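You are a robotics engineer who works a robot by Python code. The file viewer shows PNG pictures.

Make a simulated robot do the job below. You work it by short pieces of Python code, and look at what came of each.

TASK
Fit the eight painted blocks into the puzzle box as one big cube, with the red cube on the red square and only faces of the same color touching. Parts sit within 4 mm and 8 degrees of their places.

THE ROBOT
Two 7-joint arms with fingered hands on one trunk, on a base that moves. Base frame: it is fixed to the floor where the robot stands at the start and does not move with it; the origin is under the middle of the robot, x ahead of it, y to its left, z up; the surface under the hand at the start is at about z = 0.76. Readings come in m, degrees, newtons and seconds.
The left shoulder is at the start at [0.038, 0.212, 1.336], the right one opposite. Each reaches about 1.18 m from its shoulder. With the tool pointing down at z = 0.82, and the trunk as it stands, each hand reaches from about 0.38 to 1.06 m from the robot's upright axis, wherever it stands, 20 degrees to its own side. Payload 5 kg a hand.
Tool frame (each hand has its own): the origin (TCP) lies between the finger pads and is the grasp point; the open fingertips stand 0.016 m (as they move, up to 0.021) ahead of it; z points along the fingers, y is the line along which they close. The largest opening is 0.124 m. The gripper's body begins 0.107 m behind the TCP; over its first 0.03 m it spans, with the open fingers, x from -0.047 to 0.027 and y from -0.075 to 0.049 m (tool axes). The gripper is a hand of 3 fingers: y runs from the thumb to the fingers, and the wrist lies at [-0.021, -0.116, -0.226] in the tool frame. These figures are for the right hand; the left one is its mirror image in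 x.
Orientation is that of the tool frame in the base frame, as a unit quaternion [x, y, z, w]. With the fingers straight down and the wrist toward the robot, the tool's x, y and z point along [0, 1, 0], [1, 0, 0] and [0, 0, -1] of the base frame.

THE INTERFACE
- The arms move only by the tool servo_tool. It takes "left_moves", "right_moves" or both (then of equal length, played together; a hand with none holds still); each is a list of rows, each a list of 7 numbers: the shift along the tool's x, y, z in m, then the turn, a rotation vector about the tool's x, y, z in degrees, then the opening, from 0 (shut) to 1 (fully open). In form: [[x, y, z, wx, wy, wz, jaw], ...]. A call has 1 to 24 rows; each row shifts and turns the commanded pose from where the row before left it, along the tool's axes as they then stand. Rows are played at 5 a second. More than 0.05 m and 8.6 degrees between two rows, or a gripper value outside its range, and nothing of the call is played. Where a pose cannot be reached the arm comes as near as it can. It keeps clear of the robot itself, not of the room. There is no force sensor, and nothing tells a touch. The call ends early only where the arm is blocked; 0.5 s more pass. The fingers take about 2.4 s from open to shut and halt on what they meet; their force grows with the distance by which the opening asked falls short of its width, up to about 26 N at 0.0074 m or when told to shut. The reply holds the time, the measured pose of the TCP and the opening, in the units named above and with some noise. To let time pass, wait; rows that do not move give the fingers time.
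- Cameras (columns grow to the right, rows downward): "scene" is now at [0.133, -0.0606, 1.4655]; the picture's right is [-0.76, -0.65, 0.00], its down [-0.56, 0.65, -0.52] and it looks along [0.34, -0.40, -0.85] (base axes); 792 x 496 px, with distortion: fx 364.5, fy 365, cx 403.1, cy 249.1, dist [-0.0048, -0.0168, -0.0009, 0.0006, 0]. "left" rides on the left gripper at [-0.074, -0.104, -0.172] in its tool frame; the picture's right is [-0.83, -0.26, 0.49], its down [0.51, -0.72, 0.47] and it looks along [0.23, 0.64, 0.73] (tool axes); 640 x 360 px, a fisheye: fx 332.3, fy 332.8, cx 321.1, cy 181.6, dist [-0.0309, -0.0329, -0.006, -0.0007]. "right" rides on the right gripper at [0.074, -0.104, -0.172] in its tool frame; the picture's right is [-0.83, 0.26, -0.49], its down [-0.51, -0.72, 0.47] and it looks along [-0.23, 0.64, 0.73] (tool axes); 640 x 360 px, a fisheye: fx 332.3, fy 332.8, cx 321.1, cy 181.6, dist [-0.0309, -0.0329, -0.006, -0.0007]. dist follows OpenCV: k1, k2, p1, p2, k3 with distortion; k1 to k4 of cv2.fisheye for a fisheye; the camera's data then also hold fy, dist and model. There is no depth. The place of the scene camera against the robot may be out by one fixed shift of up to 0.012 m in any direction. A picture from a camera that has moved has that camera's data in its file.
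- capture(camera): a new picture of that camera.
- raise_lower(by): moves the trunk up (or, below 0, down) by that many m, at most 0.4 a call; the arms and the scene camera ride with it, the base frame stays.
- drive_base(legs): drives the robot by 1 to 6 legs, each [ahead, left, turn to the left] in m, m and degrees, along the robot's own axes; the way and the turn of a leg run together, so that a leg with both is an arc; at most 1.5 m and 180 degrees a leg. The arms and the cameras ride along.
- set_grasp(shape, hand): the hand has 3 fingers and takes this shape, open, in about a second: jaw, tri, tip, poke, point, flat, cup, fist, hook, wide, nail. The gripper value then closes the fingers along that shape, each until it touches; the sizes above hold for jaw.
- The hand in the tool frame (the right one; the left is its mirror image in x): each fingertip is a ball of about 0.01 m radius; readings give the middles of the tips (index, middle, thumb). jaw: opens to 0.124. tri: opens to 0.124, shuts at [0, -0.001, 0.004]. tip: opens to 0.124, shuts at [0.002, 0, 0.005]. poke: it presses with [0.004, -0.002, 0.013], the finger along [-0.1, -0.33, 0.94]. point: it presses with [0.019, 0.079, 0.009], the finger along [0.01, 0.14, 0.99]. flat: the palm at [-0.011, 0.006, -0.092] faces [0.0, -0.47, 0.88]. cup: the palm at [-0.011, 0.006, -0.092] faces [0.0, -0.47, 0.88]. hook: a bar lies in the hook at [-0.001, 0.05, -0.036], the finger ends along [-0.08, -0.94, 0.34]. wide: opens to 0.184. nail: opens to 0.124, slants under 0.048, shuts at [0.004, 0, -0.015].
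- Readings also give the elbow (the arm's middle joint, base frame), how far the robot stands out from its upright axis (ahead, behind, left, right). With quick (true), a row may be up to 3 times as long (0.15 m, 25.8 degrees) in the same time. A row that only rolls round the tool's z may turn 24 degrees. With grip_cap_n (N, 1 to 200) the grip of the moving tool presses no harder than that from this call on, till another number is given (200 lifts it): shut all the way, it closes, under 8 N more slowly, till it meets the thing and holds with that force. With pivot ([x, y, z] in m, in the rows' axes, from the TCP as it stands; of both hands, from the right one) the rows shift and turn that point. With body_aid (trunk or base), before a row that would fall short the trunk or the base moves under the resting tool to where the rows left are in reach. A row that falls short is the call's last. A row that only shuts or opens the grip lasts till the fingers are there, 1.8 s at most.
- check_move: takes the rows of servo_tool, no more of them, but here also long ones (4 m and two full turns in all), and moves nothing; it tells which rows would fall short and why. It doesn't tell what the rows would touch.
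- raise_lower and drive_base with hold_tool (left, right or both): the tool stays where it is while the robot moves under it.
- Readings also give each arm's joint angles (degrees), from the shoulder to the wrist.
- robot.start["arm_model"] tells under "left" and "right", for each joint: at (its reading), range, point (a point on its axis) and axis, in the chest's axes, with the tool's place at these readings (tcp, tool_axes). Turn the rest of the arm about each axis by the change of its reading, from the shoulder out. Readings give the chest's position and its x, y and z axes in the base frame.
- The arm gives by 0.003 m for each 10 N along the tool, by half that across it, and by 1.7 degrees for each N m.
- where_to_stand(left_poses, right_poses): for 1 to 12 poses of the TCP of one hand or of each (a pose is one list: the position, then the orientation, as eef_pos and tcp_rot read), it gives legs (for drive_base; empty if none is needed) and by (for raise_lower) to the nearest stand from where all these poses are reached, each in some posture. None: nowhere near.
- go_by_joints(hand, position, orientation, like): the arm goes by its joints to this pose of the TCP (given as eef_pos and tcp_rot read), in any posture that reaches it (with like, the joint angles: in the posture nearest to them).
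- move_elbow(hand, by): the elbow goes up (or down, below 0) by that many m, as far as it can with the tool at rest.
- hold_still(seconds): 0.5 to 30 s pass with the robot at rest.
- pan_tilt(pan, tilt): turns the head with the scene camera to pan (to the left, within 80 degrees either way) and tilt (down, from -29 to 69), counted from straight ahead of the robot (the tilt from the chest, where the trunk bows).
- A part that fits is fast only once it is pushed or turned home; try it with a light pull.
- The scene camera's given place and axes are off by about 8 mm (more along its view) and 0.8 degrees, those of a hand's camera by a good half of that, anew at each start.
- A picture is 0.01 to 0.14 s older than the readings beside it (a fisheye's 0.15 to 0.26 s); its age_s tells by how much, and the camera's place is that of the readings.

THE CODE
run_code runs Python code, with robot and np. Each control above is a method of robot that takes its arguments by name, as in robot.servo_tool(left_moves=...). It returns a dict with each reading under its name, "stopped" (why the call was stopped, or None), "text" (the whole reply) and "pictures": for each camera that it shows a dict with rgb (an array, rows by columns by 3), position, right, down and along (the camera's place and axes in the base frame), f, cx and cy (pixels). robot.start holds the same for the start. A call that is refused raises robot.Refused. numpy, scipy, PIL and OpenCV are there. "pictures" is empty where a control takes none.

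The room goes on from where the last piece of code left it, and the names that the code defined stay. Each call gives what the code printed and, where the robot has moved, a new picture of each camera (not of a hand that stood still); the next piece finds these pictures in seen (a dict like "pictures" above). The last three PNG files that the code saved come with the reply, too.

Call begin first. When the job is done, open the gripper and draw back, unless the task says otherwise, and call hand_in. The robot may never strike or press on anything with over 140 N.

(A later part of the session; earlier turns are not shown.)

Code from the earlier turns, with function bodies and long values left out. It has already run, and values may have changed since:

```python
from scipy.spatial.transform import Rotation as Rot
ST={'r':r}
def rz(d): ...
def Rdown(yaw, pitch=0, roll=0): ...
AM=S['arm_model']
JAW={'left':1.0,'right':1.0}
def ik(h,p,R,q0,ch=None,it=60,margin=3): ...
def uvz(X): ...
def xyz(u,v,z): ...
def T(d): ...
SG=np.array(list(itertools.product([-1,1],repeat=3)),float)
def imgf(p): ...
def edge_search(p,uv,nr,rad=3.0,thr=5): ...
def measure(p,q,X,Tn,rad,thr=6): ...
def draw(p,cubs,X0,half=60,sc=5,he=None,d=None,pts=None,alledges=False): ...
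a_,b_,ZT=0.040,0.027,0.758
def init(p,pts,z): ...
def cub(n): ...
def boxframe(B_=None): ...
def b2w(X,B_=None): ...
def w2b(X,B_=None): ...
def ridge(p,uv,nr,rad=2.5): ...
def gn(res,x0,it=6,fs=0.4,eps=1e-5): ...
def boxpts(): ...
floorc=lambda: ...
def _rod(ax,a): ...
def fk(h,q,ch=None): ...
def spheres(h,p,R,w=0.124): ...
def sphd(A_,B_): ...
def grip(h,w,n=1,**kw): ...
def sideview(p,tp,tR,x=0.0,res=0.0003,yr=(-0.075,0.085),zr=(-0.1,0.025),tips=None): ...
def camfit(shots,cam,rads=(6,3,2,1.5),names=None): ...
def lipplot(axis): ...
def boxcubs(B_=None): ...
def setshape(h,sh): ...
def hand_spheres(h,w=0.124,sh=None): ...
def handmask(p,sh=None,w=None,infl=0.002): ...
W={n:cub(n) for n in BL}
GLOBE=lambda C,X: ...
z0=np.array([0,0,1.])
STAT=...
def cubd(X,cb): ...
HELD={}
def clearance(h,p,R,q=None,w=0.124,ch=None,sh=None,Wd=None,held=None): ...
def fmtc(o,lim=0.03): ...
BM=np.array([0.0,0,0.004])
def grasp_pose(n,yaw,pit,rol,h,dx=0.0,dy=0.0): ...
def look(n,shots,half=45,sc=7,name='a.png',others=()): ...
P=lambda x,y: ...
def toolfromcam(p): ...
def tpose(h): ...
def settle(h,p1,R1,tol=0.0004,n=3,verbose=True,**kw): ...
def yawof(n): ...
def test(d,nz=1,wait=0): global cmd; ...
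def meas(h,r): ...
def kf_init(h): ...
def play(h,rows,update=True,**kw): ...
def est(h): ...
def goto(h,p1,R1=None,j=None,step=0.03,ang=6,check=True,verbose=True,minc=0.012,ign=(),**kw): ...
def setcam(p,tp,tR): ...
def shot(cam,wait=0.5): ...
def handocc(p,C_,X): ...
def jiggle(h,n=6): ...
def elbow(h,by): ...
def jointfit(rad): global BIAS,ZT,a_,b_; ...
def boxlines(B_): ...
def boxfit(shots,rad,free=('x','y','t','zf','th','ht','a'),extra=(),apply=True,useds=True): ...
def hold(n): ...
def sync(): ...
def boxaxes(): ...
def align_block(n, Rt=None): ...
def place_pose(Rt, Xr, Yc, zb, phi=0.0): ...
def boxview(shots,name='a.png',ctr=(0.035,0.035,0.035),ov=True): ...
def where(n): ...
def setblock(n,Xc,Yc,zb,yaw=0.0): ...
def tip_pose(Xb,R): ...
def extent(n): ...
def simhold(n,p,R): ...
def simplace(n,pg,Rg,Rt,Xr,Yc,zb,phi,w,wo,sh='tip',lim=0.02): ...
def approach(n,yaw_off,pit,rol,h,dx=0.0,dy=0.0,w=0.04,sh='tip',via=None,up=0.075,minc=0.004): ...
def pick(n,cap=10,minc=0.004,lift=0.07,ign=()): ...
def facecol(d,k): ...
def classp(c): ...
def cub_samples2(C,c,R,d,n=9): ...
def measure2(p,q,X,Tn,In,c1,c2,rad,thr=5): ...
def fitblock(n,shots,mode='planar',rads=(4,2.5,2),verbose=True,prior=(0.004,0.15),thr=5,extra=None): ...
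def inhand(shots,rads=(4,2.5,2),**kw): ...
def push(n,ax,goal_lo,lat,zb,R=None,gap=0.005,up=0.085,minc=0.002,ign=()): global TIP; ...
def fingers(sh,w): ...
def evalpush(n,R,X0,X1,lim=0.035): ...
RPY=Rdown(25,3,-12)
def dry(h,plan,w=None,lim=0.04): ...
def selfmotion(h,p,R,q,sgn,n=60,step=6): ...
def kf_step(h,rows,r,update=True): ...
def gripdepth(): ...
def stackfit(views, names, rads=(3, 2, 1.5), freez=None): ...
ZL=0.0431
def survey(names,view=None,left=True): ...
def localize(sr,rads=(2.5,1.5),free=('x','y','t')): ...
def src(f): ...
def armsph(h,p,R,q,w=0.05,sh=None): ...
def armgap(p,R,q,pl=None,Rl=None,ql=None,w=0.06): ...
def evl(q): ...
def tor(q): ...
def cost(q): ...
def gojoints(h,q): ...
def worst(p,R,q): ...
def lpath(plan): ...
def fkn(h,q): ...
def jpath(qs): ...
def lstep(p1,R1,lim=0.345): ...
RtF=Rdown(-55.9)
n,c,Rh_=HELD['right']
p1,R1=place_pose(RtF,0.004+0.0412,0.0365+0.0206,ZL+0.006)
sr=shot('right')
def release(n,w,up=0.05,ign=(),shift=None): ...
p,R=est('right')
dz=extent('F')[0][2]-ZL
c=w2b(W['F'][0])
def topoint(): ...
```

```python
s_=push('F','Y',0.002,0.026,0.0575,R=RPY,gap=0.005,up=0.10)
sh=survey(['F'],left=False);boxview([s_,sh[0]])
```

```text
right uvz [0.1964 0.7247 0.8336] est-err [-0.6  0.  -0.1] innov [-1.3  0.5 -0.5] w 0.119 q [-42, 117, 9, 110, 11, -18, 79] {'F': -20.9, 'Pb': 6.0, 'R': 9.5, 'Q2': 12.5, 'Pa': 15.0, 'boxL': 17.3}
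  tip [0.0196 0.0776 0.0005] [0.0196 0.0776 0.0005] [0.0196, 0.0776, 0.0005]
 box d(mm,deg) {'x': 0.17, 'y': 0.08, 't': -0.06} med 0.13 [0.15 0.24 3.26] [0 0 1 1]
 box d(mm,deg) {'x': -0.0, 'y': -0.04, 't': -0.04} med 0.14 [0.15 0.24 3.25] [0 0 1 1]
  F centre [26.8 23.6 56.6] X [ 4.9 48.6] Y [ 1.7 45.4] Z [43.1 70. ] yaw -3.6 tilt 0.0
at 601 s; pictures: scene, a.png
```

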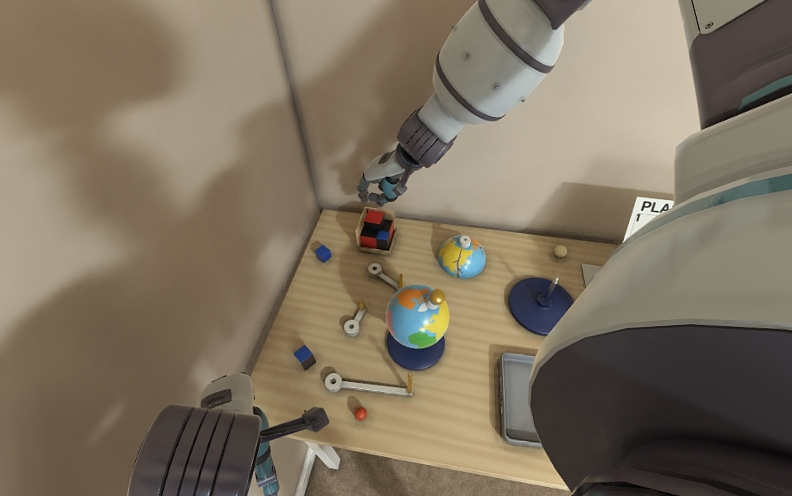

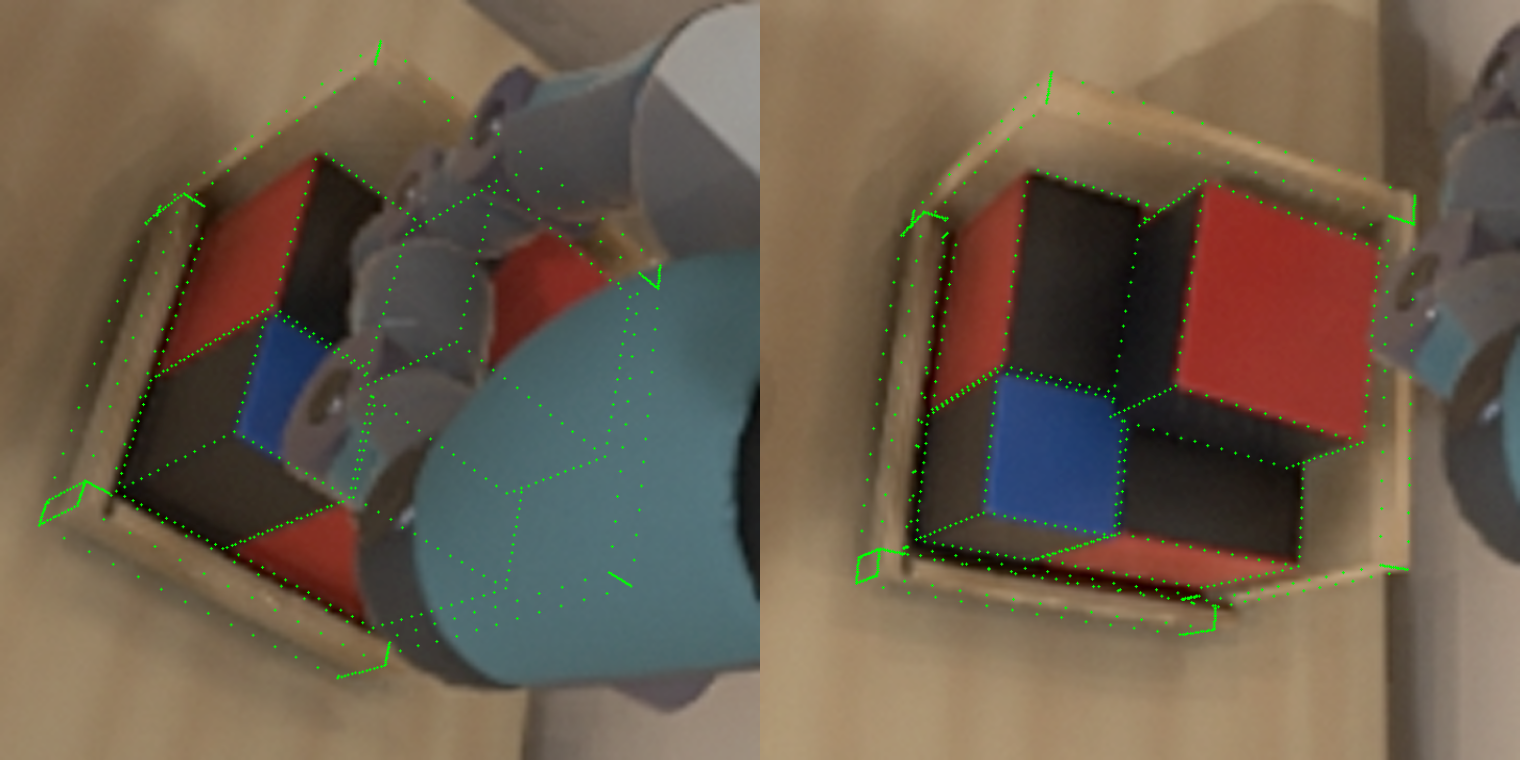

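```python
s1=push('F','X',0.0002,0.0235,0.0575,R=RPY,gap=0.005,up=0.10)
c=w2b(W['F'][0]);setblock('F',c[0],c[1],ZL)
s2=push('F','Y',0.0000,0.0215,0.0575,R=RPY,gap=0.006,up=0.10)
sh=survey(['F','Pa','Pb','Q2'],left=False)
```

```text
right uvz [0.1715 0.7534 0.8336] est-err [-0.1  0.1 -0.1] innov [-0.6  0.5 -0.6] w 0.119 q [-39, 114, 6, 108, 12, -14, 76] {'F': -5.7, 'Pa': 6.1, 'R': 8.8, 'boxF': 14.1, 'Q2': 15.4, 'Pb': 16.9}
  tip [0.0196 0.0776 0.0005] [0.0196 0.0776 0.0005] [0.0196, 0.0776, 0.0005]
right uvz [0.2015 0.727  0.8336] est-err [-0.2  0.2 -0.1] innov [-1.   0.9 -0.7] w 0.119 q [-43, 118, 10, 109, 11, -17, 80] {'F': -2.8, 'Pb': 6.0, 'R': 8.4, 'boxL': 12.3, 'Q2': 16.3, 'Pa': 17.5}
  tip [0.0196 0.0776 0.0005] [0.0196 0.0776 0.0005] [0.0196, 0.0776, 0.0005]
 box d(mm,deg) {'x': -0.08, 'y': -0.37, 't': -0.05} med 0.12 [0.15 0.24 3.25] [0 0 1 1]
 box d(mm,deg) {'x': 0.01, 'y': -0.02, 't': -0.03} med 0.13 [0.15 0.24 3.23] [0 0 1 1]
  F centre [21.3 21.4 56.6] X [ 0.4 42.2] Y [ 0.5 42.2] Z [43.1 70. ] yaw -0.8 tilt 0.0
  Pa centre [55.3 20.9 22.5] X [41.7 69. ] Y [ 0.2 41.6] Z [ 1.9 43.1] yaw -0.4 tilt 0.0
  Pb centre [20.7 55.9 22.5] X [ 0.1 41.3] Y [42.4 69.4] Z [ 1.9 43.1] yaw -0.1 tilt 0.0
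  Q2 centre [55.9 56.1 22.5] X [42.1 69.7] Y [42.4 69.9] Z [ 1.9 43.1] yaw 1.4 tilt 0.0
at 623 s; pictures: scene, a.png
```

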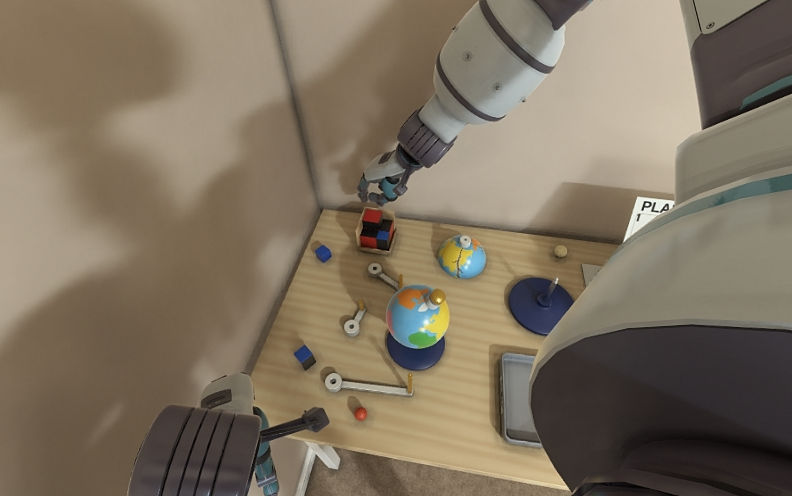

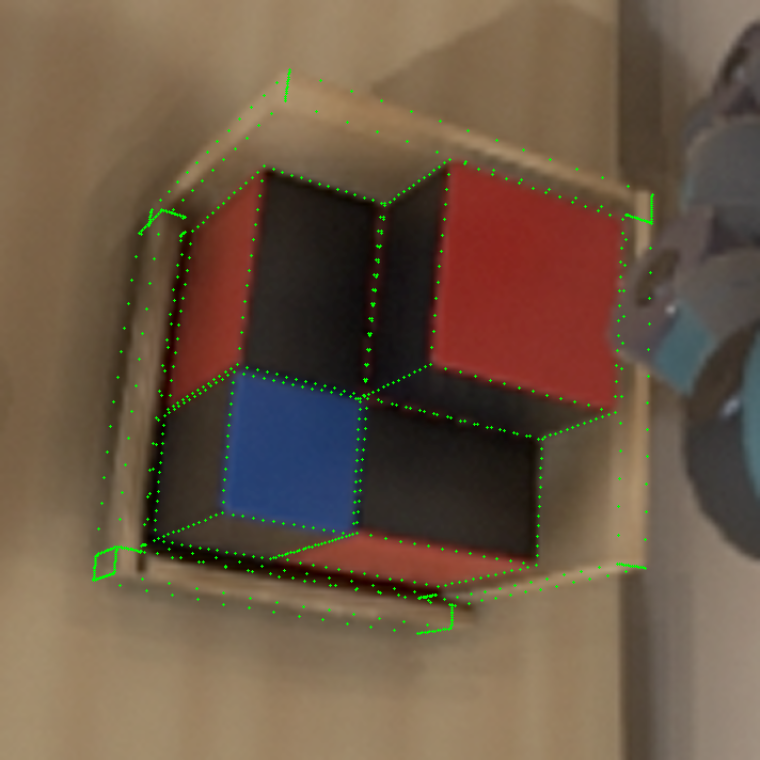

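```python
qr=np.array(ST['r']['right_joint angles']);print(qr)
goto('right',xyz(.24,.70,.92),Rdown(35,0,-8),step=0.02,ang=4,verbose=False)
setshape('right','tip');grip('right',0.042,2)
qr=np.array(ST['r']['right_joint angles'])
def reach(p,R,via=None):
    # follow from the present pose
    p0,Rc=est('right');q=qr.copy();rv=Rot.from_matrix(Rc.T@R).as_rotvec();em=0
    for t in np.linspace(0,1,6)[1:]:
        q,e=ik('right',p0+(p-p0)*t,Rc@Rot.from_rotvec(rv*t).as_matrix(),q,it=25,margin=1.5)
    return q,e
for off in(0,90,180):
  for pit in(0,-10):
    for rol in(-30,-20,-10,0,10,20):
        pg,Rg=grasp_pose('Q1',yawof('Q1')+off,pit,rol,ZT+0.026);q,e=reach(pg,Rg)
        if e<0.002:
            o=clearance('right',pg,Rg,q,0.042,sh='tip');o.pop('Q1');print(off,pit,rol,np.round(q),fmtc(o,0.03),round(armgap(pg,Rg,q),3))
```

```text
[-36.2 127.3   4.3 109.5  26.  -22.6  87. ]
90 0 -30 [-64. 144.  22. 124. -37. -33.  81.] {'globe': 14.6, 'table': 15.8, 'knob': 28.5, 'pinL': 29.1} 0.05
90 0 -20 [-64. 140.  27. 121. -27. -18.  77.] {'table': 15.9, 'globe': 23.3} 0.051
90 0 -10 [-64. 140.  30. 117.  -4.  -5.  60.] {'table': 16.1} 0.052
90 0 0 [-62. 145.  27. 111.   3.   6.  64.] {'table': 16.2} 0.058
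90 0 10 [-64. 146.  30. 105. -13.  19.  86.] {'table': 16.4} 0.067
90 -10 -30 [-64. 145.  16. 121. -61. -39. 106.] {'globe': -13.3, 'knob': -7.0, 'table': 11.5, 'pinL': 16.9} 0.065
90 -10 -20 [-64. 140.  22. 118. -70. -23. 119.] {'globe': -8.0, 'table': 11.6, 'knob': 23.7} 0.064
90 -10 -10 [-64. 139.  26. 114.  78.  13. -23.] {'globe': 4.5, 'table': 11.6} 0.067
90 -10 0 [-64. 141.  27. 109.  33.  16.  30.] {'table': 11.6, 'globe': 24.6} 0.071
90 -10 10 [-64. 146.  26. 103.  20.  26.  51.] {'table': 11.6} 0.077
at 628 s; pictures: scene, right
```

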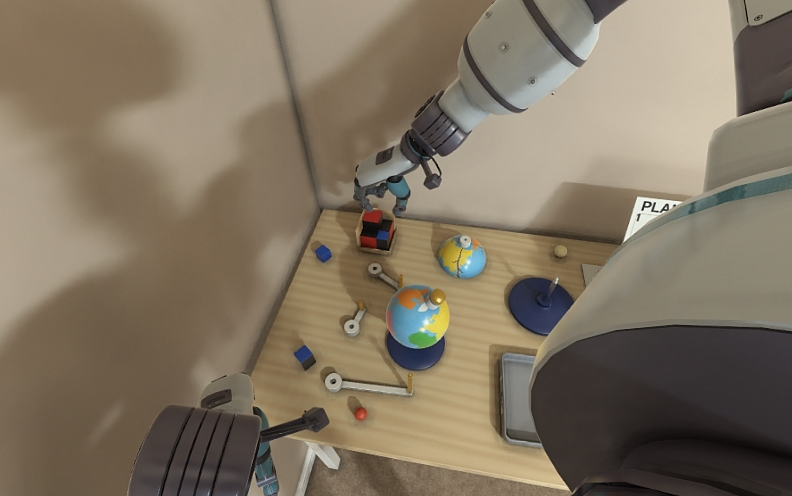

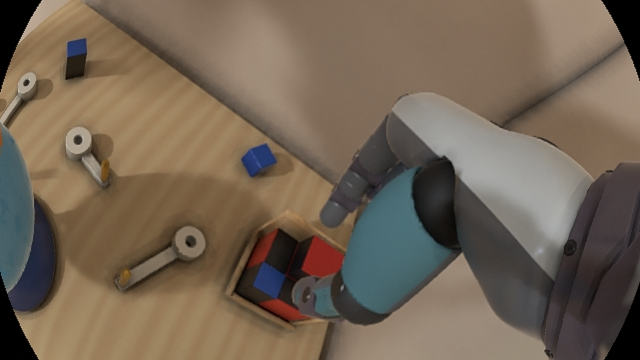

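```python
import time
t0=time.time();out=[]
W2={k:v for k,v in W.items() if k!='Q1'}
for u,v in((0.0,0.58),(-0.02,0.54),(0.03,0.60),(0.10,0.61),(0.15,0.64),(0.33,0.56),(0.30,0.63),(0.35,0.5),(-0.05,0.66),(0.15,0.75),(-0.07,0.76)):
  for yaw in range(-90,181,15):
    for rol in(55,65):
        R=Rdown(yaw,0,rol);p=xyz(u,v,ZT+0.016)-R@BM
        o=clearance('right',p,R,None,0.04,sh='tip',Wd=W2);tb=o.pop('table')
        if min(o.values())<0.012: continue
        q,e=reach(p,R)
        if e>0.002: continue
        o=clearance('right',p,R,q,0.04,sh='tip',Wd=W2);o.pop('table')
        if min(o.values())>0.012: out.append((u,v,yaw,rol));print(u,v,yaw,rol,np.round(q),round(tb*1e3,1),fmtc(o,0.035))
print(time.time()-t0)
```

```text
-0.02 0.54 30 55 [-64. 111.  -0.  91.  29.  60.  77.] 6.6 {'pbase': 13.7, 'poster': 13.8, 'hemi': 21.5}
0.03 0.6 -90 55 [-25.   1.  20. 125. -31. -35. 119.] 6.6 {'hemi': 25.9, 'tray': 28.2, 'pbase': 29.9}
0.03 0.6 -75 55 [-29.   9.  22. 123. -11. -24. 106.] 6.6 {'hemi': 20.0, 'card2': 25.8, 'tray': 28.2, 'pbase': 30.0}
2.0809149742126465
at 628 s; pictures: none, as the robot has not moved
```

```python
t0=time.time();out=[]
for u,v in((0.0,0.58),(-0.02,0.54),(0.03,0.60),(0.10,0.61),(0.15,0.66),(0.33,0.56),(0.30,0.63),(0.35,0.5),(0.33,0.45),(-0.05,0.68),(0.15,0.75),(-0.07,0.76),(0.0,0.45),(0.0,0.36)):
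  for rol in(-65,-55,-45,40,45,50):
    L_=[]
    for yaw in range(-90,181,10):
        R=Rdown(yaw,0,rol);p=xyz(u,v,ZT+0.016)-R@BM
        o=clearance('right',p,R,None,0.04,sh='tip',Wd=W2);tb=o.pop('table')
        if min(o.values())<0.015: continue
        q,e=reach(p,R)
        if e>0.002 or q[1]<80: continue
        o=clearance('right',p,R,q,0.04,sh='tip',Wd=W2);o.pop('table');rg=np.array(AM['right']['range']);mg=np.minimum(q-rg[:,0],rg[:,1]-q).min()
        if min(o.values())>0.015: L_.append((yaw,int(min(o.values())*1e3),int(mg)))
    if L_: print(u,v,rol,round(tb*1e3,1),L_)
print(time.time()-t0)
```

```text
0.0 0.58 -55 5.5 [(80, 21, 27)]
0.0 0.58 -45 5.6 [(40, 25, 14), (50, 30, 16), (60, 30, 19), (70, 30, 22), (80, 31, 25), (90, 16, 1)]
0.0 0.58 40 6.7 [(30, 16, 18), (40, 15, 12), (110, 25, 2)]
-0.02 0.54 -45 5.6 [(30, 17, 9), (40, 18, 11), (50, 16, 13), (70, 15, 19), (80, 16, 22), (90, 19, 1), (160, 15, 42)]
-0.02 0.54 40 6.7 [(40, 18, 17), (50, 20, 12), (60, 23, 9), (70, 26, 7), (80, 30, 5), (90, 24, 4)]
-0.02 0.54 45 6.7 [(40, 17, 10), (50, 20, 7), (60, 19, 4), (70, 17, 3), (80, 16, 2)]
-0.02 0.54 50 6.6 [(40, 17, 4), (50, 15, 2)]
0.03 0.6 -45 5.6 [(50, 17, 17), (60, 29, 20), (70, 30, 23), (80, 16, 27), (110, 18, 38)]
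0.1 0.61 40 6.7 [(20, 16, 6)]
0.15 0.66 40 6.7 [(-10, 15, 1)]
0.33 0.56 -55 5.5 [(110, 15, 1)]
0.33 0.56 -45 5.6 [(100, 27, 1), (110, 27, 1), (120, 18, 1)]
0.33 0.56 40 6.7 [(10, 28, 1), (20, 29, 1)]
0.33 0.56 45 6.7 [(0, 23, 1)]
0.3 0.63 -45 5.6 [(120, 17, 1)]
0.35 0.5 -45 5.6 [(140, 24, 1)]
0.35 0.5 40 6.7 [(10, 23, 1), (20, 27, 1)]
0.33 0.45 -45 5.6 [(150, 20, 1)]
0.0 0.45 -45 5.6 [(120, 17, 24)]
0.0 0.36 -45 5.6 [(120, 16, 16)]
17.88233184814453
at 628 s; pictures: none, as the robot has not moved
```

```python
pg,Rg=grasp_pose('Q1',yawof('Q1')+90,0,-18,ZT+0.029)
v1=(xyz(.33,.58,.92),Rdown(62,0,-18));v2=(xyz(.345,.47,.91),Rdown(85,0,-20))
dry('right',[v1,v2,(pg+[0,0,0.09],Rg),(pg,Rg)],w=0.042)
p=est('right')[0]
for u,v in((-0.01,0.56),(-0.015,0.55),(-0.01,0.545)):
  for yaw in(55,65,75):
    s=''
    for rol,h in((-47,0.0206),(-18,0.029),(43,0.016)):
        R=Rdown(yaw,0,rol);p=xyz(u,v,ZT+h)-R@BM;q,e=reach(p,R);o=clearance('right',p,R,q,0.042,sh='tip',Wd=W2);o.pop('table');s+=' | %s %s'%(np.round(q).astype(int).tolist(),fmtc(o,0.03))
    print(u,v,yaw,s)
```

```text
[0.33 0.58 0.92] [-40. 128.  16. 119.   4. -10.  67.] 0.0 {}
   [0.345 0.47  0.91 ] [-45. 133.  22. 124.  -4.  -6.  60.] 0.0002 {}
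   [0.3379 0.3882 0.8823] [-52. 137.  26. 128.  -4. -12.  60.] 0.0001 {}
   [0.3379 0.3882 0.7923] [-63. 142.  26. 120. -30. -16.  82.] 0.0002 {'Q1': 7.5, 'table': 18.9, 'globe': 27.9}
every row is in reach
-0.01 0.56 55  | [-5, 94, -58, 128, -69, -50, 76] {'pbase': 23.9} | [48, 101, -93, 126, -56, -9, 88] {} | [-60, 118, 0, 91, 11, 56, 74] {'wallB': 7.5}
-0.01 0.56 65  | [5, 96, -68, 125, -81, -43, 83] {'pbase': 24.0} | [65, 101, -107, 124, -22, 3, 46] {} | [-61, 123, 0, 90, 8, 59, 71] {'wallB': 1.9}
-0.01 0.56 75  | [19, 97, -79, 122, -98, -36, 93] {'pbase': 25.2} | [37, 100, -81, 121, -6, 10, 25] {} | [-63, 128, 0, 89, 5, 61, 69] {'wallB': 2.5, 'hemitop': 19.5, 'hemi': 28.1}
-0.015 0.55 55  | [-5, 94, -59, 129, -69, -51, 75] {'pbase': 20.6} | [45, 101, -92, 127, -58, -10, 90] {'pbase': 30.0} | [-59, 117, 0, 93, 11, 55, 73] {'wallB': 17.5, 'pbase': 26.3}
-0.015 0.55 65  | [5, 96, -68, 126, -82, -44, 82] {'pbase': 20.7} | [68, 102, -111, 125, -27, 3, 50] {} | [-61, 123, 0, 91, 8, 58, 71] {'wallB': 11.9, 'pbase': 29.6}
-0.015 0.55 75  | [18, 97, -79, 123, -98, -38, 91] {'pbase': 21.7} | [41, 101, -86, 122, -7, 9, 25] {} | [-62, 128, -1, 91, 5, 60, 68] {'wallB': 12.5, 'hemitop': 23.1, 'hemi': 30.0}
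-0.01 0.545 55  | [-7, 93, -57, 129, -68, -51, 74] {'pbase': 24.0} | [39, 100, -87, 128, -56, -12, 88] {} | [-59, 118, 0, 93, 11, 54, 74] {'wallB': 22.5}
-0.01 0.545 65  | [3, 95, -66, 126, -80, -44, 80] {'pbase': 24.0} | [67, 101, -110, 125, -31, 2, 54] {} | [-61, 123, 0, 92, 8, 57, 71] {'wallB': 16.9}
-0.01 0.545 75  | [16, 97, -77, 123, -96, -38, 90] {'pbase': 25.2} | [41, 100, -85, 123, -8, 8, 27] {} | [-62, 128, 0, 91, 5, 59, 69] {'wallB': 17.5, 'hemitop': 22.8, 'hemi': 29.9}
at 628 s; pictures: scene
```

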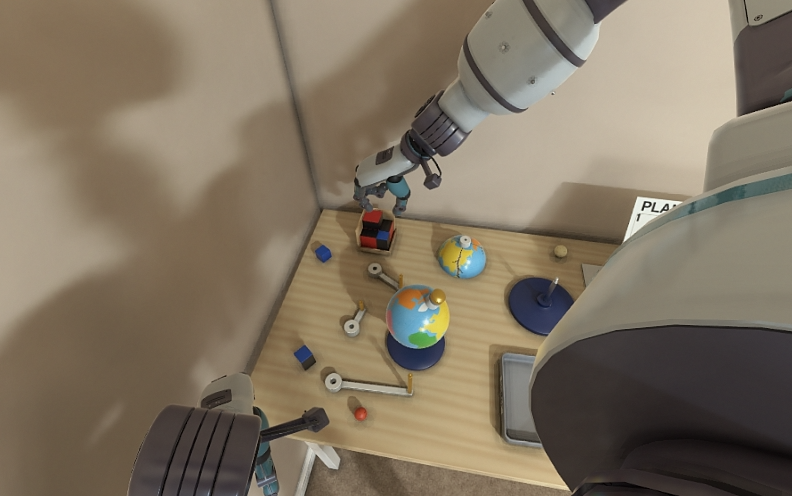

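```python
t0=time.time();rg=np.array(AM['right']['range'])
for u,v in((-0.01,0.52),(-0.02,0.50),(-0.03,0.47),(-0.02,0.44),(-0.03,0.41),(-0.01,0.38),(0.0,0.35),(-0.01,0.55)):
  for rol in(-52,25,32,40,45):
    L_=[]
    for yaw in range(0,131,10):
        R=Rdown(yaw,0,rol);p=xyz(u,v,ZT+0.016)-R@BM
        o=clearance('right',p,R,None,0.04,sh='tip',Wd=W2);tb=o.pop('table')
        if min(o.values())<0.012: continue
        q,e=reach(p,R)
        if e>0.002 or q[1]<80: continue
        o=clearance('right',p,R,q,0.04,sh='tip',Wd=W2);o.pop('table');wb=o.pop('wallB');mg=np.minimum(q-rg[:,0],rg[:,1]-q).min()
        if min(o.values())>0.012 and wb>0.045: L_.append((yaw,min(o,key=o.get),int(min(o.values())*1e3),'wB',int(wb*1e3),int(mg)))
    if L_: print(u,v,rol,L_)
print(time.time()-t0,STAT['pbase'],STAT['tray'],uvz(STAT['tray'][0]))
```

```text
-0.01 0.52 -52 [(60, 'tray', 13, 'wB', 182, 15), (70, 'tray', 13, 'wB', 178, 18), (80, 'tray', 13, 'wB', 179, 21), (90, 'tray', 18, 'wB', 186, 24), (100, 'tray', 16, 'wB', 215, 1)]
-0.01 0.52 25 [(0, 'tray', 15, 'wB', 220, 3), (10, 'tray', 20, 'wB', 192, 14), (20, 'tray', 25, 'wB', 166, 27), (30, 'tray', 29, 'wB', 143, 30), (40, 'pbase', 29, 'wB', 123, 32), (50, 'pbase', 30, 'wB', 106, 30), (60, 'globe', 29, 'wB', 94, 23), (70, 'globe', 25, 'wB', 87, 18), (80, 'globe', 17, 'wB', 84, 15)]
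-0.01 0.52 32 [(0, 'tray', 15, 'wB', 201, 1), (10, 'post', 19, 'wB', 171, 29), (20, 'post', 19, 'wB', 144, 31), (30, 'post', 25, 'wB', 119, 34), (40, 'pbase', 28, 'wB', 99, 30), (50, 'pbase', 30, 'wB', 84, 21), (60, 'globe', 31, 'wB', 73, 16), (70, 'globe', 25, 'wB', 68, 13), (80, 'globe', 17, 'wB', 68, 11)]
-0.01 0.52 40 [(30, 'post', 19, 'wB', 95, 30), (40, 'pbase', 27, 'wB', 75, 17), (50, 'pbase', 30, 'wB', 60, 12), (60, 'pbase', 33, 'wB', 51, 9), (70, 'globe', 26, 'wB', 48, 7), (80, 'globe', 18, 'wB', 51, 6)]
-0.01 0.52 45 [(40, 'pbase', 26, 'wB', 62, 10), (50, 'pbase', 29, 'wB', 47, 7)]
-0.02 0.5 -52 [(80, 'tray', 15, 'wB', 179, 20), (90, 'tray', 17, 'wB', 185, 23)]
-0.02 0.5 25 [(40, 'tray', 12, 'wB', 143, 30), (50, 'tray', 17, 'wB', 126, 31), (60, 'tray', 22, 'wB', 114, 25), (70, 'globe', 22, 'wB', 107, 20), (80, 'globe', 12, 'wB', 104, 16)]
-0.02 0.5 32 [(40, 'tray', 12, 'wB', 119, 34), (50, 'tray', 17, 'wB', 104, 23), (60, 'tray', 22, 'wB', 93, 17), (70, 'globe', 23, 'wB', 88, 14)]
-0.02 0.5 40 [(40, 'tray', 12, 'wB', 95, 20), (50, 'tray', 17, 'wB', 80, 14), (60, 'tray', 22, 'wB', 71, 10), (70, 'globe', 23, 'wB', 68, 8)]
-0.02 0.5 45 [(40, 'tray', 12, 'wB', 82, 12), (50, 'tray', 17, 'wB', 67, 8), (60, 'tray', 23, 'wB', 59, 6), (70, 'globe', 23, 'wB', 57, 4), (80, 'hemitop', 12, 'wB', 61, 3)]
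-0.01 0.38 25 [(80, 'tray', 15, 'wB', 101, 11), (90, 'knob', 17, 'wB', 102, 9)]
0.0 0.35 25 [(50, 'tray', 12, 'wB', 139, 15), (60, 'tray', 15, 'wB', 118, 13), (70, 'tray', 20, 'wB', 105, 10), (80, 'knob', 19, 'wB', 100, 8)]
0.0 0.35 32 [(50, 'tray', 12, 'wB', 128, 12), (60, 'globe', 14, 'wB', 110, 9), (70, 'globe', 15, 'wB', 100, 7)]
-0.01 0.55 -52 [(40, 'tray', 13, 'wB', 205, 13), (50, 'tray', 13, 'wB', 185, 15), (60, 'tray', 13, 'wB', 178, 18), (70, 'tray', 13, 'wB', 177, 21), (80, 'tray', 14, 'wB', 180, 24), (90, 'pbase', 21, 'wB', 190, 27)]
-0.01 0.55 25 [(0, 'pbase', 30, 'wB', 190, 3), (10, 'pbase', 27, 'wB', 162, 28), (20, 'pbase', 26, 'wB', 136, 31), (30, 'pbase', 26, 'wB', 113, 33), (40, 'pbase', 28, 'wB', 93, 36), (50, 'pbase', 30, 'wB', 76, 28), (60, 'pbase', 32, 'wB', 64, 22), (70, 'pbase', 36, 'wB', 57, 18), (80, 'globe', 38, 'wB', 54, 15), (90, 'globe', 28, 'wB', 57, 13), (100, 'globe', 19, 'wB', 64, 12), (110, 'globe', 13, 'wB', 76, 10)]
-0.01 0.55 32 [(0, 'post', 13, 'wB', 171, 16), (10, 'poster', 12, 'wB', 141, 32), (20, 'poster', 21, 'wB', 114, 35), (30, 'pbase', 26, 'wB', 89, 38), (40, 'pbase', 27, 'wB', 69, 27), (50, 'pbase', 30, 'wB', 54, 19), (100, 'globe', 16, 'wB', 54, 8)]
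-0.01 0.55 40 [(30, 'poster', 12, 'wB', 65, 25), (40, 'pbase', 27, 'wB', 45, 15)]
5.238425254821777 (array([ 0.2297, -0.5826,  0.766 ]), array([[ 0.8192, -0.5736,  0.    ],
       [ 0.5736,  0.8192,  0.    ],
       [ 0.    ,  0.    ,  1.    ]]), array([0.13 , 0.13 , 0.014])) (array([ 0.113 , -0.4055,  0.773 ]), array([[ 0.8192, -0.5736,  0.    ],
       [ 0.5736,  0.8192,  0.    ],
       [ 0.    ,  0.    ,  1.    ]]), array([0.165, 0.17 , 0.028])) [-0.14   0.397  0.773]
at 628 s; pictures: none, as the robot has not moved
```

```python
sr=approach('Q1',90,0,-18,ZT+0.029,w=0.044,via=[v1,v2],up=0.09)
print(uvz(ST['r']['left_elbow']),uvz(ST['r']['right_elbow']))
```

```text
right uvz [0.3376 0.3876 0.8825] est-err [-0.6  0.3  0.2] innov [-1.3  0.7  0.4] w 0.0432 q [-52, 138, 26, 128, -6, -12, 61] {}
right uvz [0.3378 0.3881 0.8278] est-err [-0.2 -0.   0.5] innov [-0.5 -0.   1.2] w 0.0432 q [-61, 137, 30, 123, -9, -13, 60] {'Q1': 19.6}
 fit Q1 n [93] med 0.22 shift mm [-1.2 -0.3  0. ] rot [ 0.   0.  -1.5] sd [0.08 0.07 0.28]
[ 0.3181 -0.2051  0.8884] [0.023  0.6587 1.3847]
at 637 s; pictures: scene, right, a.png
```

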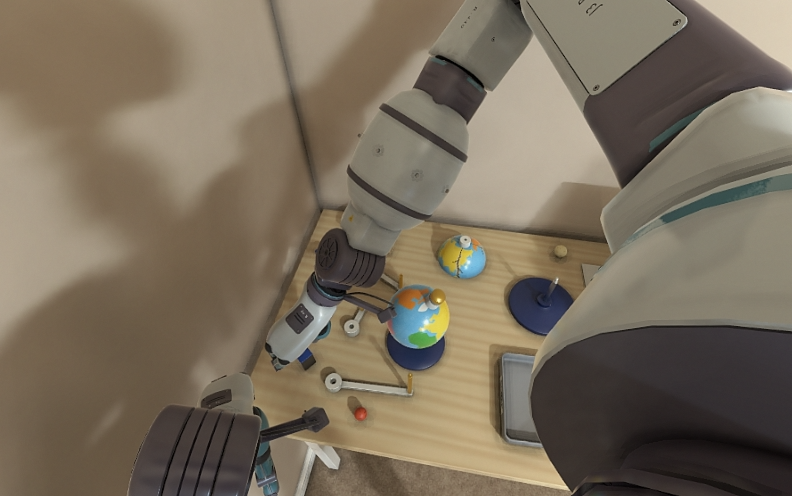

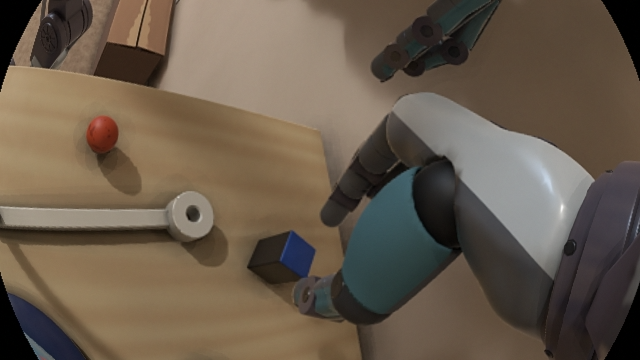

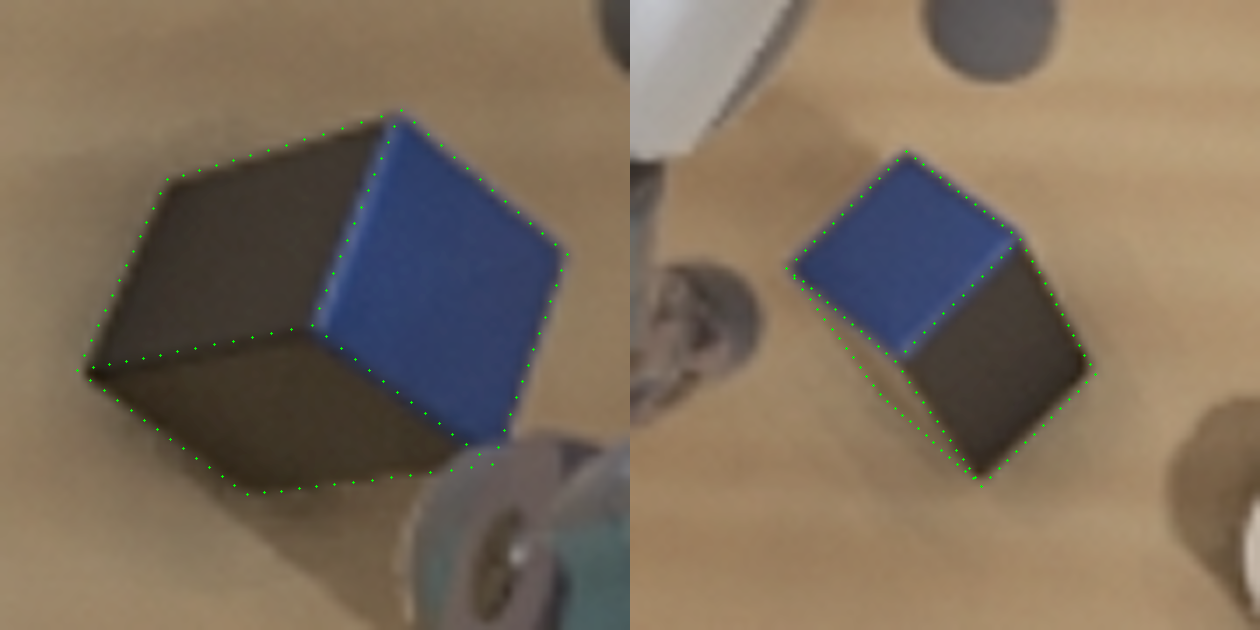

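```python
sr=pick('Q1',cap=9,lift=0.09);gripdepth()
```

```text
right uvz [0.337  0.3877 0.7923] est-err [ 0.2  0.1 -0. ] innov [ 0.9  0.4 -0.2] w 0.0432 q [-67, 137, 32, 121, -12, -15, 62] {'Q1': 8.0, 'table': 18.9}
width 0.0224 [[0.0024, 0.019, 0.0048], [-0.0133, -0.0049, -0.0612], [-0.0004, -0.0244, 0.0036]]
right uvz [0.3368 0.3878 0.8824] est-err [ 0.1 -0.1  0.1] innov [ 0.2 -0.4  0.4] w 0.0238 q [-52, 137, 26, 128, -5, -14, 62] {}
 fit Q1 n [47] med 0.13 shift mm [ 0.3 -0.8 -0.2] rot [-0.4 -1.4  2.2] sd [0.43 0.38 0.61 0.32 0.26 0.4 ]
  in tool [ 2.5 -0.9 12.2] up vec (deg) U,V [-1.  -1.1] off pinch middle mm 0.7
  index, thumb centre under top (mm) [14.3 11.3]
at 644 s; pictures: scene, right, a.png
```

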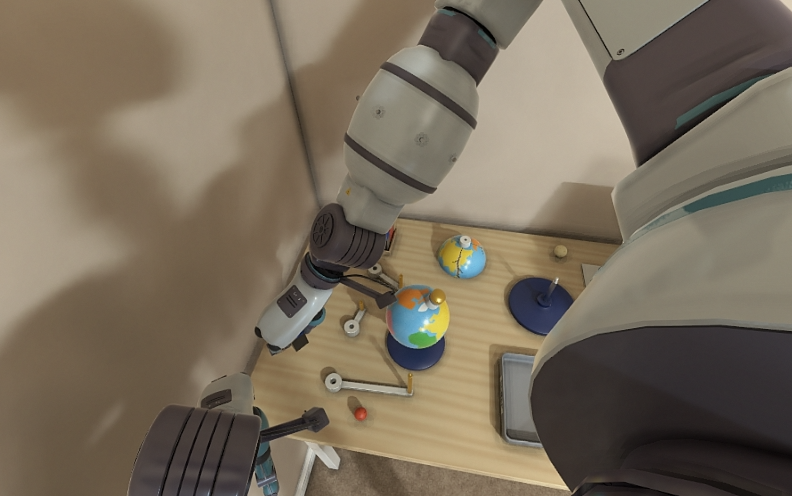

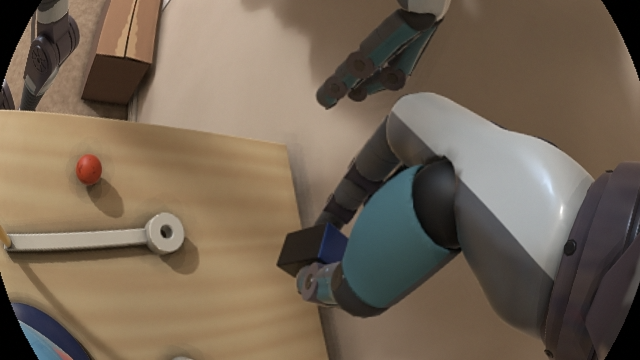

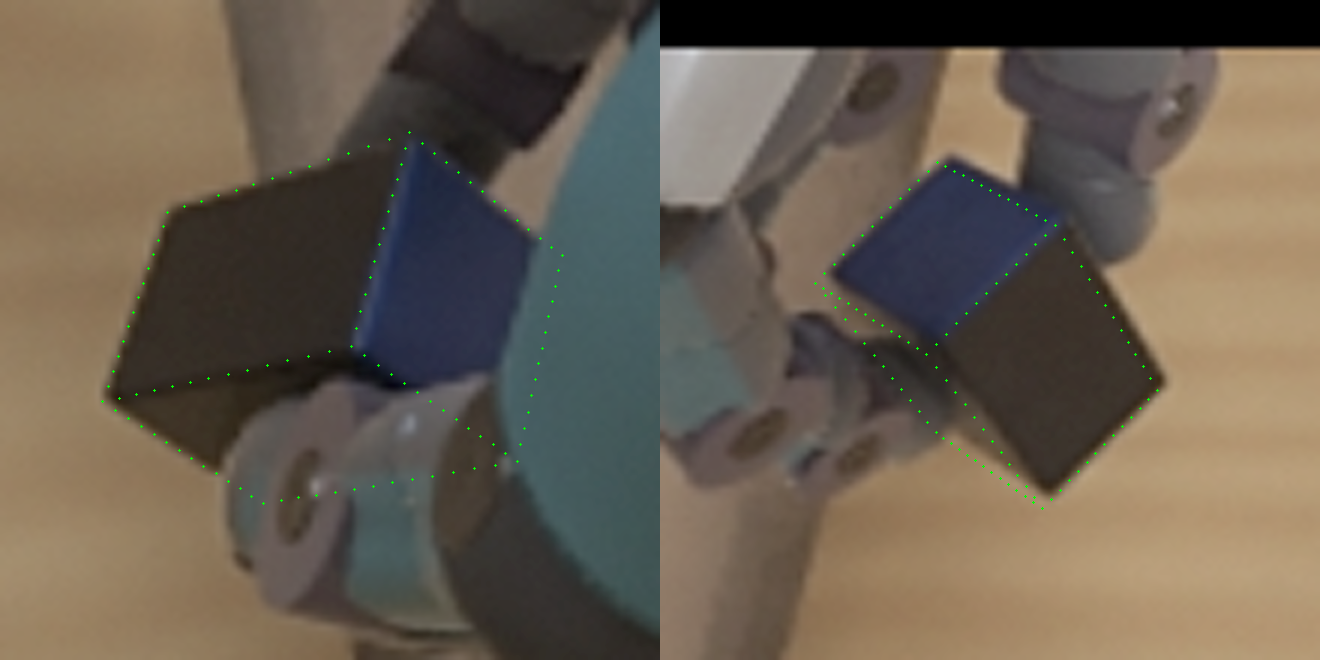

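```python
def table_pose(Rt,u,v,zb):
    n,c,Rh=HELD['right'];Rb=Rt@Rh;k=np.abs(Rb[2]).argmax();up=Rb[:,k]*np.sign(Rb[2,k]);ax=np.cross(up,[0,0,1]);s=np.linalg.norm(ax)
    T_=_rod(ax/s,np.arcsin(s)) if s>1e-9 else np.eye(3);R=T_@Rt
    return xyz(u,v,zb+W[n][2][k]/2)-R@c,R
ps1,Rs1=table_pose(Rdown(60,0,-18),0.0,0.57,ZT)
plan=[v2,v1,(xyz(.19,.655,.94),Rdown(52,0,-18)),(xyz(.06,.62,.93),Rdown(52,0,-18)),(ps1+[0,0,0.07],Rs1),(ps1,Rs1)]
dry('right',plan)
for rol in(-47,-50,-52):
  for yaw in(55,60,70):
    R=Rdown(yaw,0,rol);p=xyz(0,.57,ZT+0.0206)-R@BM;q,e=reach(p,R);o=clearance('right',p,R,q,0.042,sh='tip',Wd=W2,held=False);print(rol,yaw,np.round(q),round(e,4),fmtc(o,0.04))
```

```text
[0.345 0.47  0.91 ] [-45. 133.  22. 124.  -5.  -6.  61.] 0.0001 {}
   [0.33 0.58 0.92] [-40. 129.  16. 119.   3. -10.  68.] 0.0002 {}
   [0.19  0.655 0.94 ] [-14. 117. -11. 123.   2.  -6.  65.] 0.0 {}
   [0.06 0.62 0.93] [ 23. 112. -54. 131.  -9.  -3.  61.] 0.0 {}
   [0.0003 0.5687 0.8625] [ 44. 107. -83. 129. -18.   2.  53.] 0.0 {}
   [0.0003 0.5687 0.7925] [  60.  100. -101.  123.  -19.    1.   49.] 0.0001 {'table': -0.0}
every row is in reach
-47 55 [-55.  59.  16. 127. -52. -16.  41.] 0.0 {'card2': -20.4, 'table': 10.2, 'pbase': 31.6, 'tray': 35.1, 'globe': 39.5}
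-47 60 [-55.  56.  18. 126. -50.  -7.  36.] 0.0 {'card2': -28.6, 'table': 10.2, 'pbase': 31.6, 'tray': 35.1}
-47 70 [-55.  55.  22. 123. -41.   6.  22.] 0.0 {'card2': -33.9, 'table': 10.2, 'pbase': 31.9, 'tray': 35.1}
-50 55 [-57.  63.  13. 127. -65. -23.  54.] 0.0 {'card2': -16.1, 'table': 10.2, 'tray': 25.1, 'pbase': 30.8, 'globe': 39.8}
-50 60 [-53.  53.  17. 126. -61.  -7.  41.] 0.0002 {'card2': -40.0, 'table': 10.2, 'tray': 25.1, 'pbase': 30.6}
-50 70 [-52.  51.  21. 122. -41.   8.  17.] 0.0 {'card2': -47.5, 'table': 10.2, 'tray': 25.1, 'pbase': 30.5}
-52 55 [-60.  70.  10. 127. -71. -32.  61.] 0.0 {'card2': -4.0, 'table': 10.2, 'tray': 18.4, 'pbase': 30.3}
-52 60 [-53.  53.  16. 125. -74.  -9.  53.] 0.0 {'card2': -43.0, 'table': 10.2, 'tray': 18.4, 'pbase': 29.7}
-52 70 [-50.  47.  21. 122. -49.  10.  22.] 0.0 {'card2': -58.6, 'table': 10.2, 'tray': 18.4, 'pbase': 29.5}
at 644 s; pictures: scene
```

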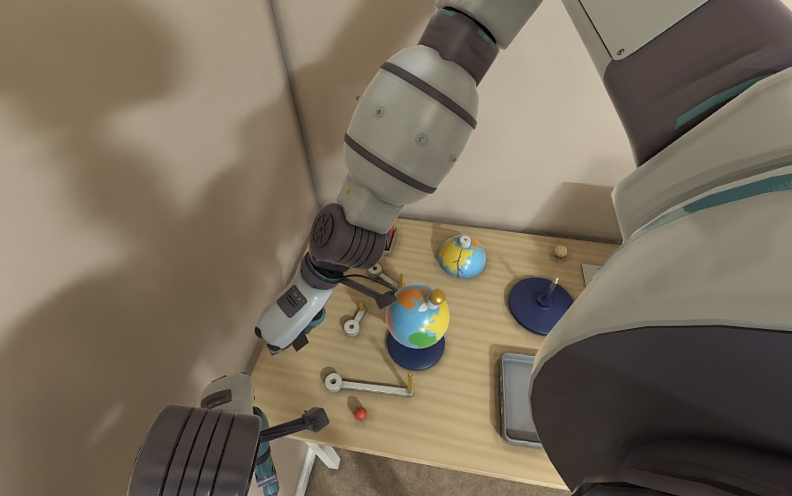

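```python
RS2=Rdown(45,0,42);pS2=xyz(-0.008,0.515,ZT+0.027)-RS2@BM
plan=[v2,v1,(xyz(.19,.655,.94),Rdown(45,0,-12)),(xyz(.07,.62,.93),Rdown(38,0,2)),(xyz(-.005,.55,.90),Rdown(38,0,20)),(pS2+[0,0,0.06],RS2),(pS2,RS2),(pS2+xyz(0,0.011,0)-[0,0,0.012],RS2)]
dry('right',plan,lim=0.07)
```

```text
[0.345 0.47  0.91 ] [-45. 133.  22. 124.  -5.  -6.  61.] 0.0001 {'otherhand': 49.0}
   [0.33 0.58 0.92] [-40. 129.  16. 119.   3. -10.  68.] 0.0002 {}
   [0.19  0.655 0.94 ] [-16. 119. -11. 122.   7.  -5.  70.] 0.0 {}
   [0.07 0.62 0.93] [  6. 116. -39. 124.  10.   7.  71.] 0.0 {}
   [-0.005  0.55   0.9  ] [  7. 114. -50. 122.  11.  24.  71.] 0.0 {'globe': 66.1}
   [-0.0075  0.5176  0.8495] [-22. 105. -23. 107.  -3.  46.  91.] 0.0 {'globe': 42.6, 'tray': 49.5, 'table': 59.9, 'wallB': 66.9}
   [-0.0075  0.5176  0.7895] [-51.  98.   6. 101. -10.  45.  94.] 0.0 {'table': -0.1, 'tray': 29.6, 'poster': 36.3, 'globe': 40.3, 'pbase': 42.8, 'post': 53.7, 'gbase': 60.3, 'wallB': 66.9, 'hemi': 68.3}
   [-0.0075  0.5286  0.7775] [-58. 101.  11.  98.  -6.  46.  91.] 0.0001 {'table': -12.1, 'tray': 29.8, 'poster': 36.0, 'pbase': 36.2, 'globe': 46.1, 'hemi': 52.2, 'post': 53.7, 'wallB': 55.9, 'gbase': 58.0, 'hemitop': 69.1}
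every row is in reach
at 644 s; pictures: scene
```

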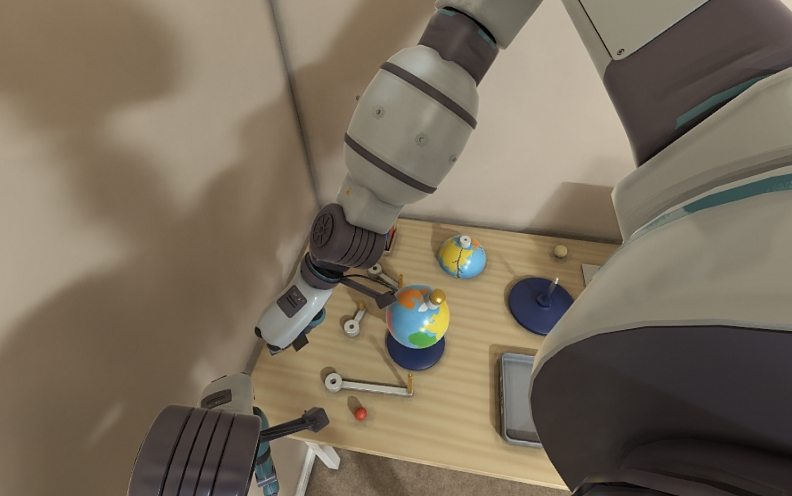

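```python
for p_,R_ in plan[:5]:
    goto('right',p_,R_,step=0.02,ang=4);print('    elbow',uvz(ST['r']['right_elbow']))
sr=shot('right');inhand([sr]);look('Q1',[sr])
```

```text
right uvz [0.3449 0.4705 0.9101] est-err [ 0.2 -0.5  0.1] innov [ 0.5 -1.3  0.2] w 0.0232 q [-45, 133, 22, 124, -4, -5, 60] {}
    elbow [-0.033   0.6538  1.4636]
right uvz [0.3299 0.5799 0.9194] est-err [-0.1  0.  -0.6] innov [-0.2  0.  -1.3] w 0.0234 q [-39, 129, 16, 120, 1, -10, 71] {}
    elbow [-0.0767  0.6523  1.4778]
right uvz [0.1902 0.655  0.9402] est-err [0.2 0.1 0.2] innov [0.3 0.1 0.4] w 0.0234 q [-15, 119, -11, 122, 7, -5, 71] {}
    elbow [-0.2067  0.6278  1.5092]
right uvz [0.0701 0.6201 0.93  ] est-err [ 0.1 -0.1  0. ] innov [ 0.2 -0.1  0. ] w 0.0234 q [6, 116, -39, 124, 10, 8, 71] {}
    elbow [-0.2891  0.5881  1.5176]
right uvz [-0.0047  0.55    0.9002] est-err [0.2 0.2 0.2] innov [0.4 0.3 0.4] w 0.0234 q [7, 114, -50, 122, 11, 24, 71] {}
    elbow [-0.3056  0.5904  1.5029]
 fit Q1 n [45] med 0.13 shift mm [-0.7 -0.6  1.8] rot [ 0.7 -1.3 -0.4] sd [0.31 0.31 0.77 0.26 0.34 0.42]
  in tool [ 3.  -1.8 10.5] up vec (deg) U,V [ 0.5 33.9] off pinch middle mm -0.3
at 653 s; pictures: scene, right, a.png
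```

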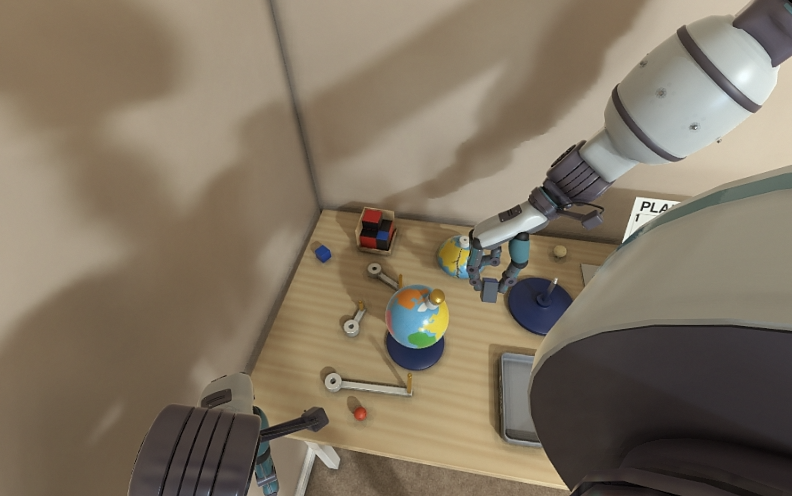

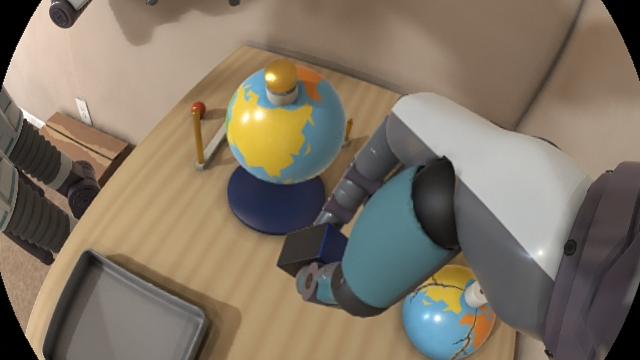

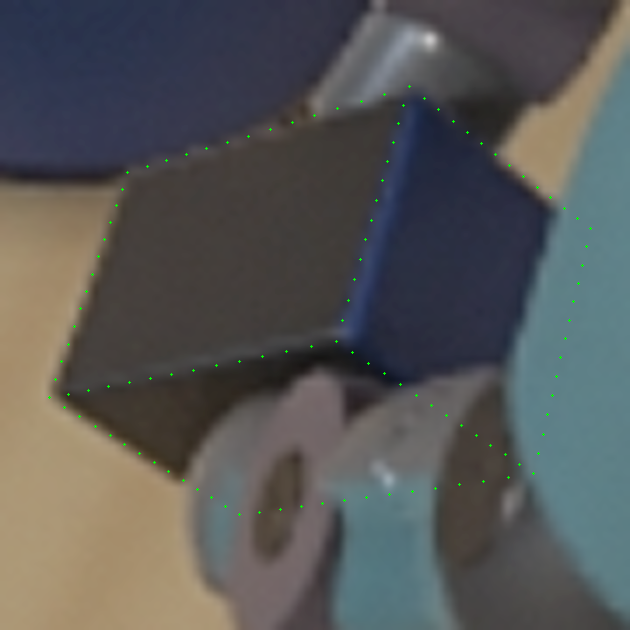

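```python
n,c,Rh_=HELD['right'];c=(c+np.array([0.0025,-0.0009,0.0122]))/2;HELD['right']=(n,c,Rh_)
RS2=Rdown(44,0,45)
# make the block's pinch axis level
Rb=RS2@Rh_;k=np.abs(RS2[:,1]@Rb).argmax();ay=Rb[:,k]*np.sign(Rb[:,k]@RS2[:,1]);axx=np.cross(ay,z0);axx/=np.linalg.norm(axx)
RS2=_rod(axx,-np.arcsin(ay[2]))@RS2;Rb=RS2@Rh_;print('level',Rb[2,k],'tilt from upright',np.degrees(np.arccos(abs(Rb[2,2]))))
V=(c@RS2.T)+(SG*W['Q1'][2]/2)@Rb.T;low=V[:,2].min()
pS2=xyz(-0.006,0.512,0)-RS2@BM;pS2[2]=ZT-low
dry('right',[(pS2+[0,0,0.06],RS2),(pS2,RS2),(pS2+xyz(0,0.01,0)-[0,0,0.011],RS2)],lim=0.06)
goto('right',pS2+[0,0,0.06],RS2,step=0.015,ang=4);print('    elbow',uvz(ST['r']['right_elbow']))
goto('right',pS2+[0,0,0.004],RS2,step=0.008,ign=('table',));print('    elbow',uvz(ST['r']['right_elbow']))
jiggle('right',2);sr=shot('right');sync();look('Q1',[sr,shot('scene',0)])
```

```text
level -1.0064095442023115e-15 tilt from upright 61.259884380473885
   [-0.0054  0.5148  0.8472] [-28. 105. -18. 106.  -3.  46.  95.] 0.0 {'globe': 38.2, 'tray': 48.9}
   [-0.0054  0.5148  0.7872] [-54. 103.   6. 100.  -5.  45.  94.] 0.0 {'table': 0.0, 'tray': 31.6, 'globe': 36.6, 'pbase': 44.6, 'poster': 48.4, 'gbase': 55.0, 'post': 55.3}
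   [-0.0054  0.5248  0.7762] [-59. 104.  10.  98.  -3.  47.  92.] 0.0 {'table': -11.0, 'tray': 31.7, 'pbase': 38.4, 'globe': 44.4, 'hemi': 47.7, 'poster': 47.8, 'gbase': 53.0, 'wallB': 54.9, 'post': 55.4}
every row is in reach
right uvz [-0.0054  0.5142  0.8471] est-err [-0.3  0.4 -0.1] innov [-0.7  0.9 -0.2] w 0.0221 q [-26, 105, -19, 107, -4, 46, 96] {}
    elbow [-0.2727  0.6374  1.394 ]
right uvz [-0.006   0.5147  0.7914] est-err [-0.6 -0.3  0.2] innov [-1.4 -0.7  0.4] w 0.0208 q [-50, 101, 4, 101, -7, 46, 96] {'table': 4.2}
    elbow [-0.2742  0.6383  1.3385]
at 658 s; pictures: scene, right, a.png
```

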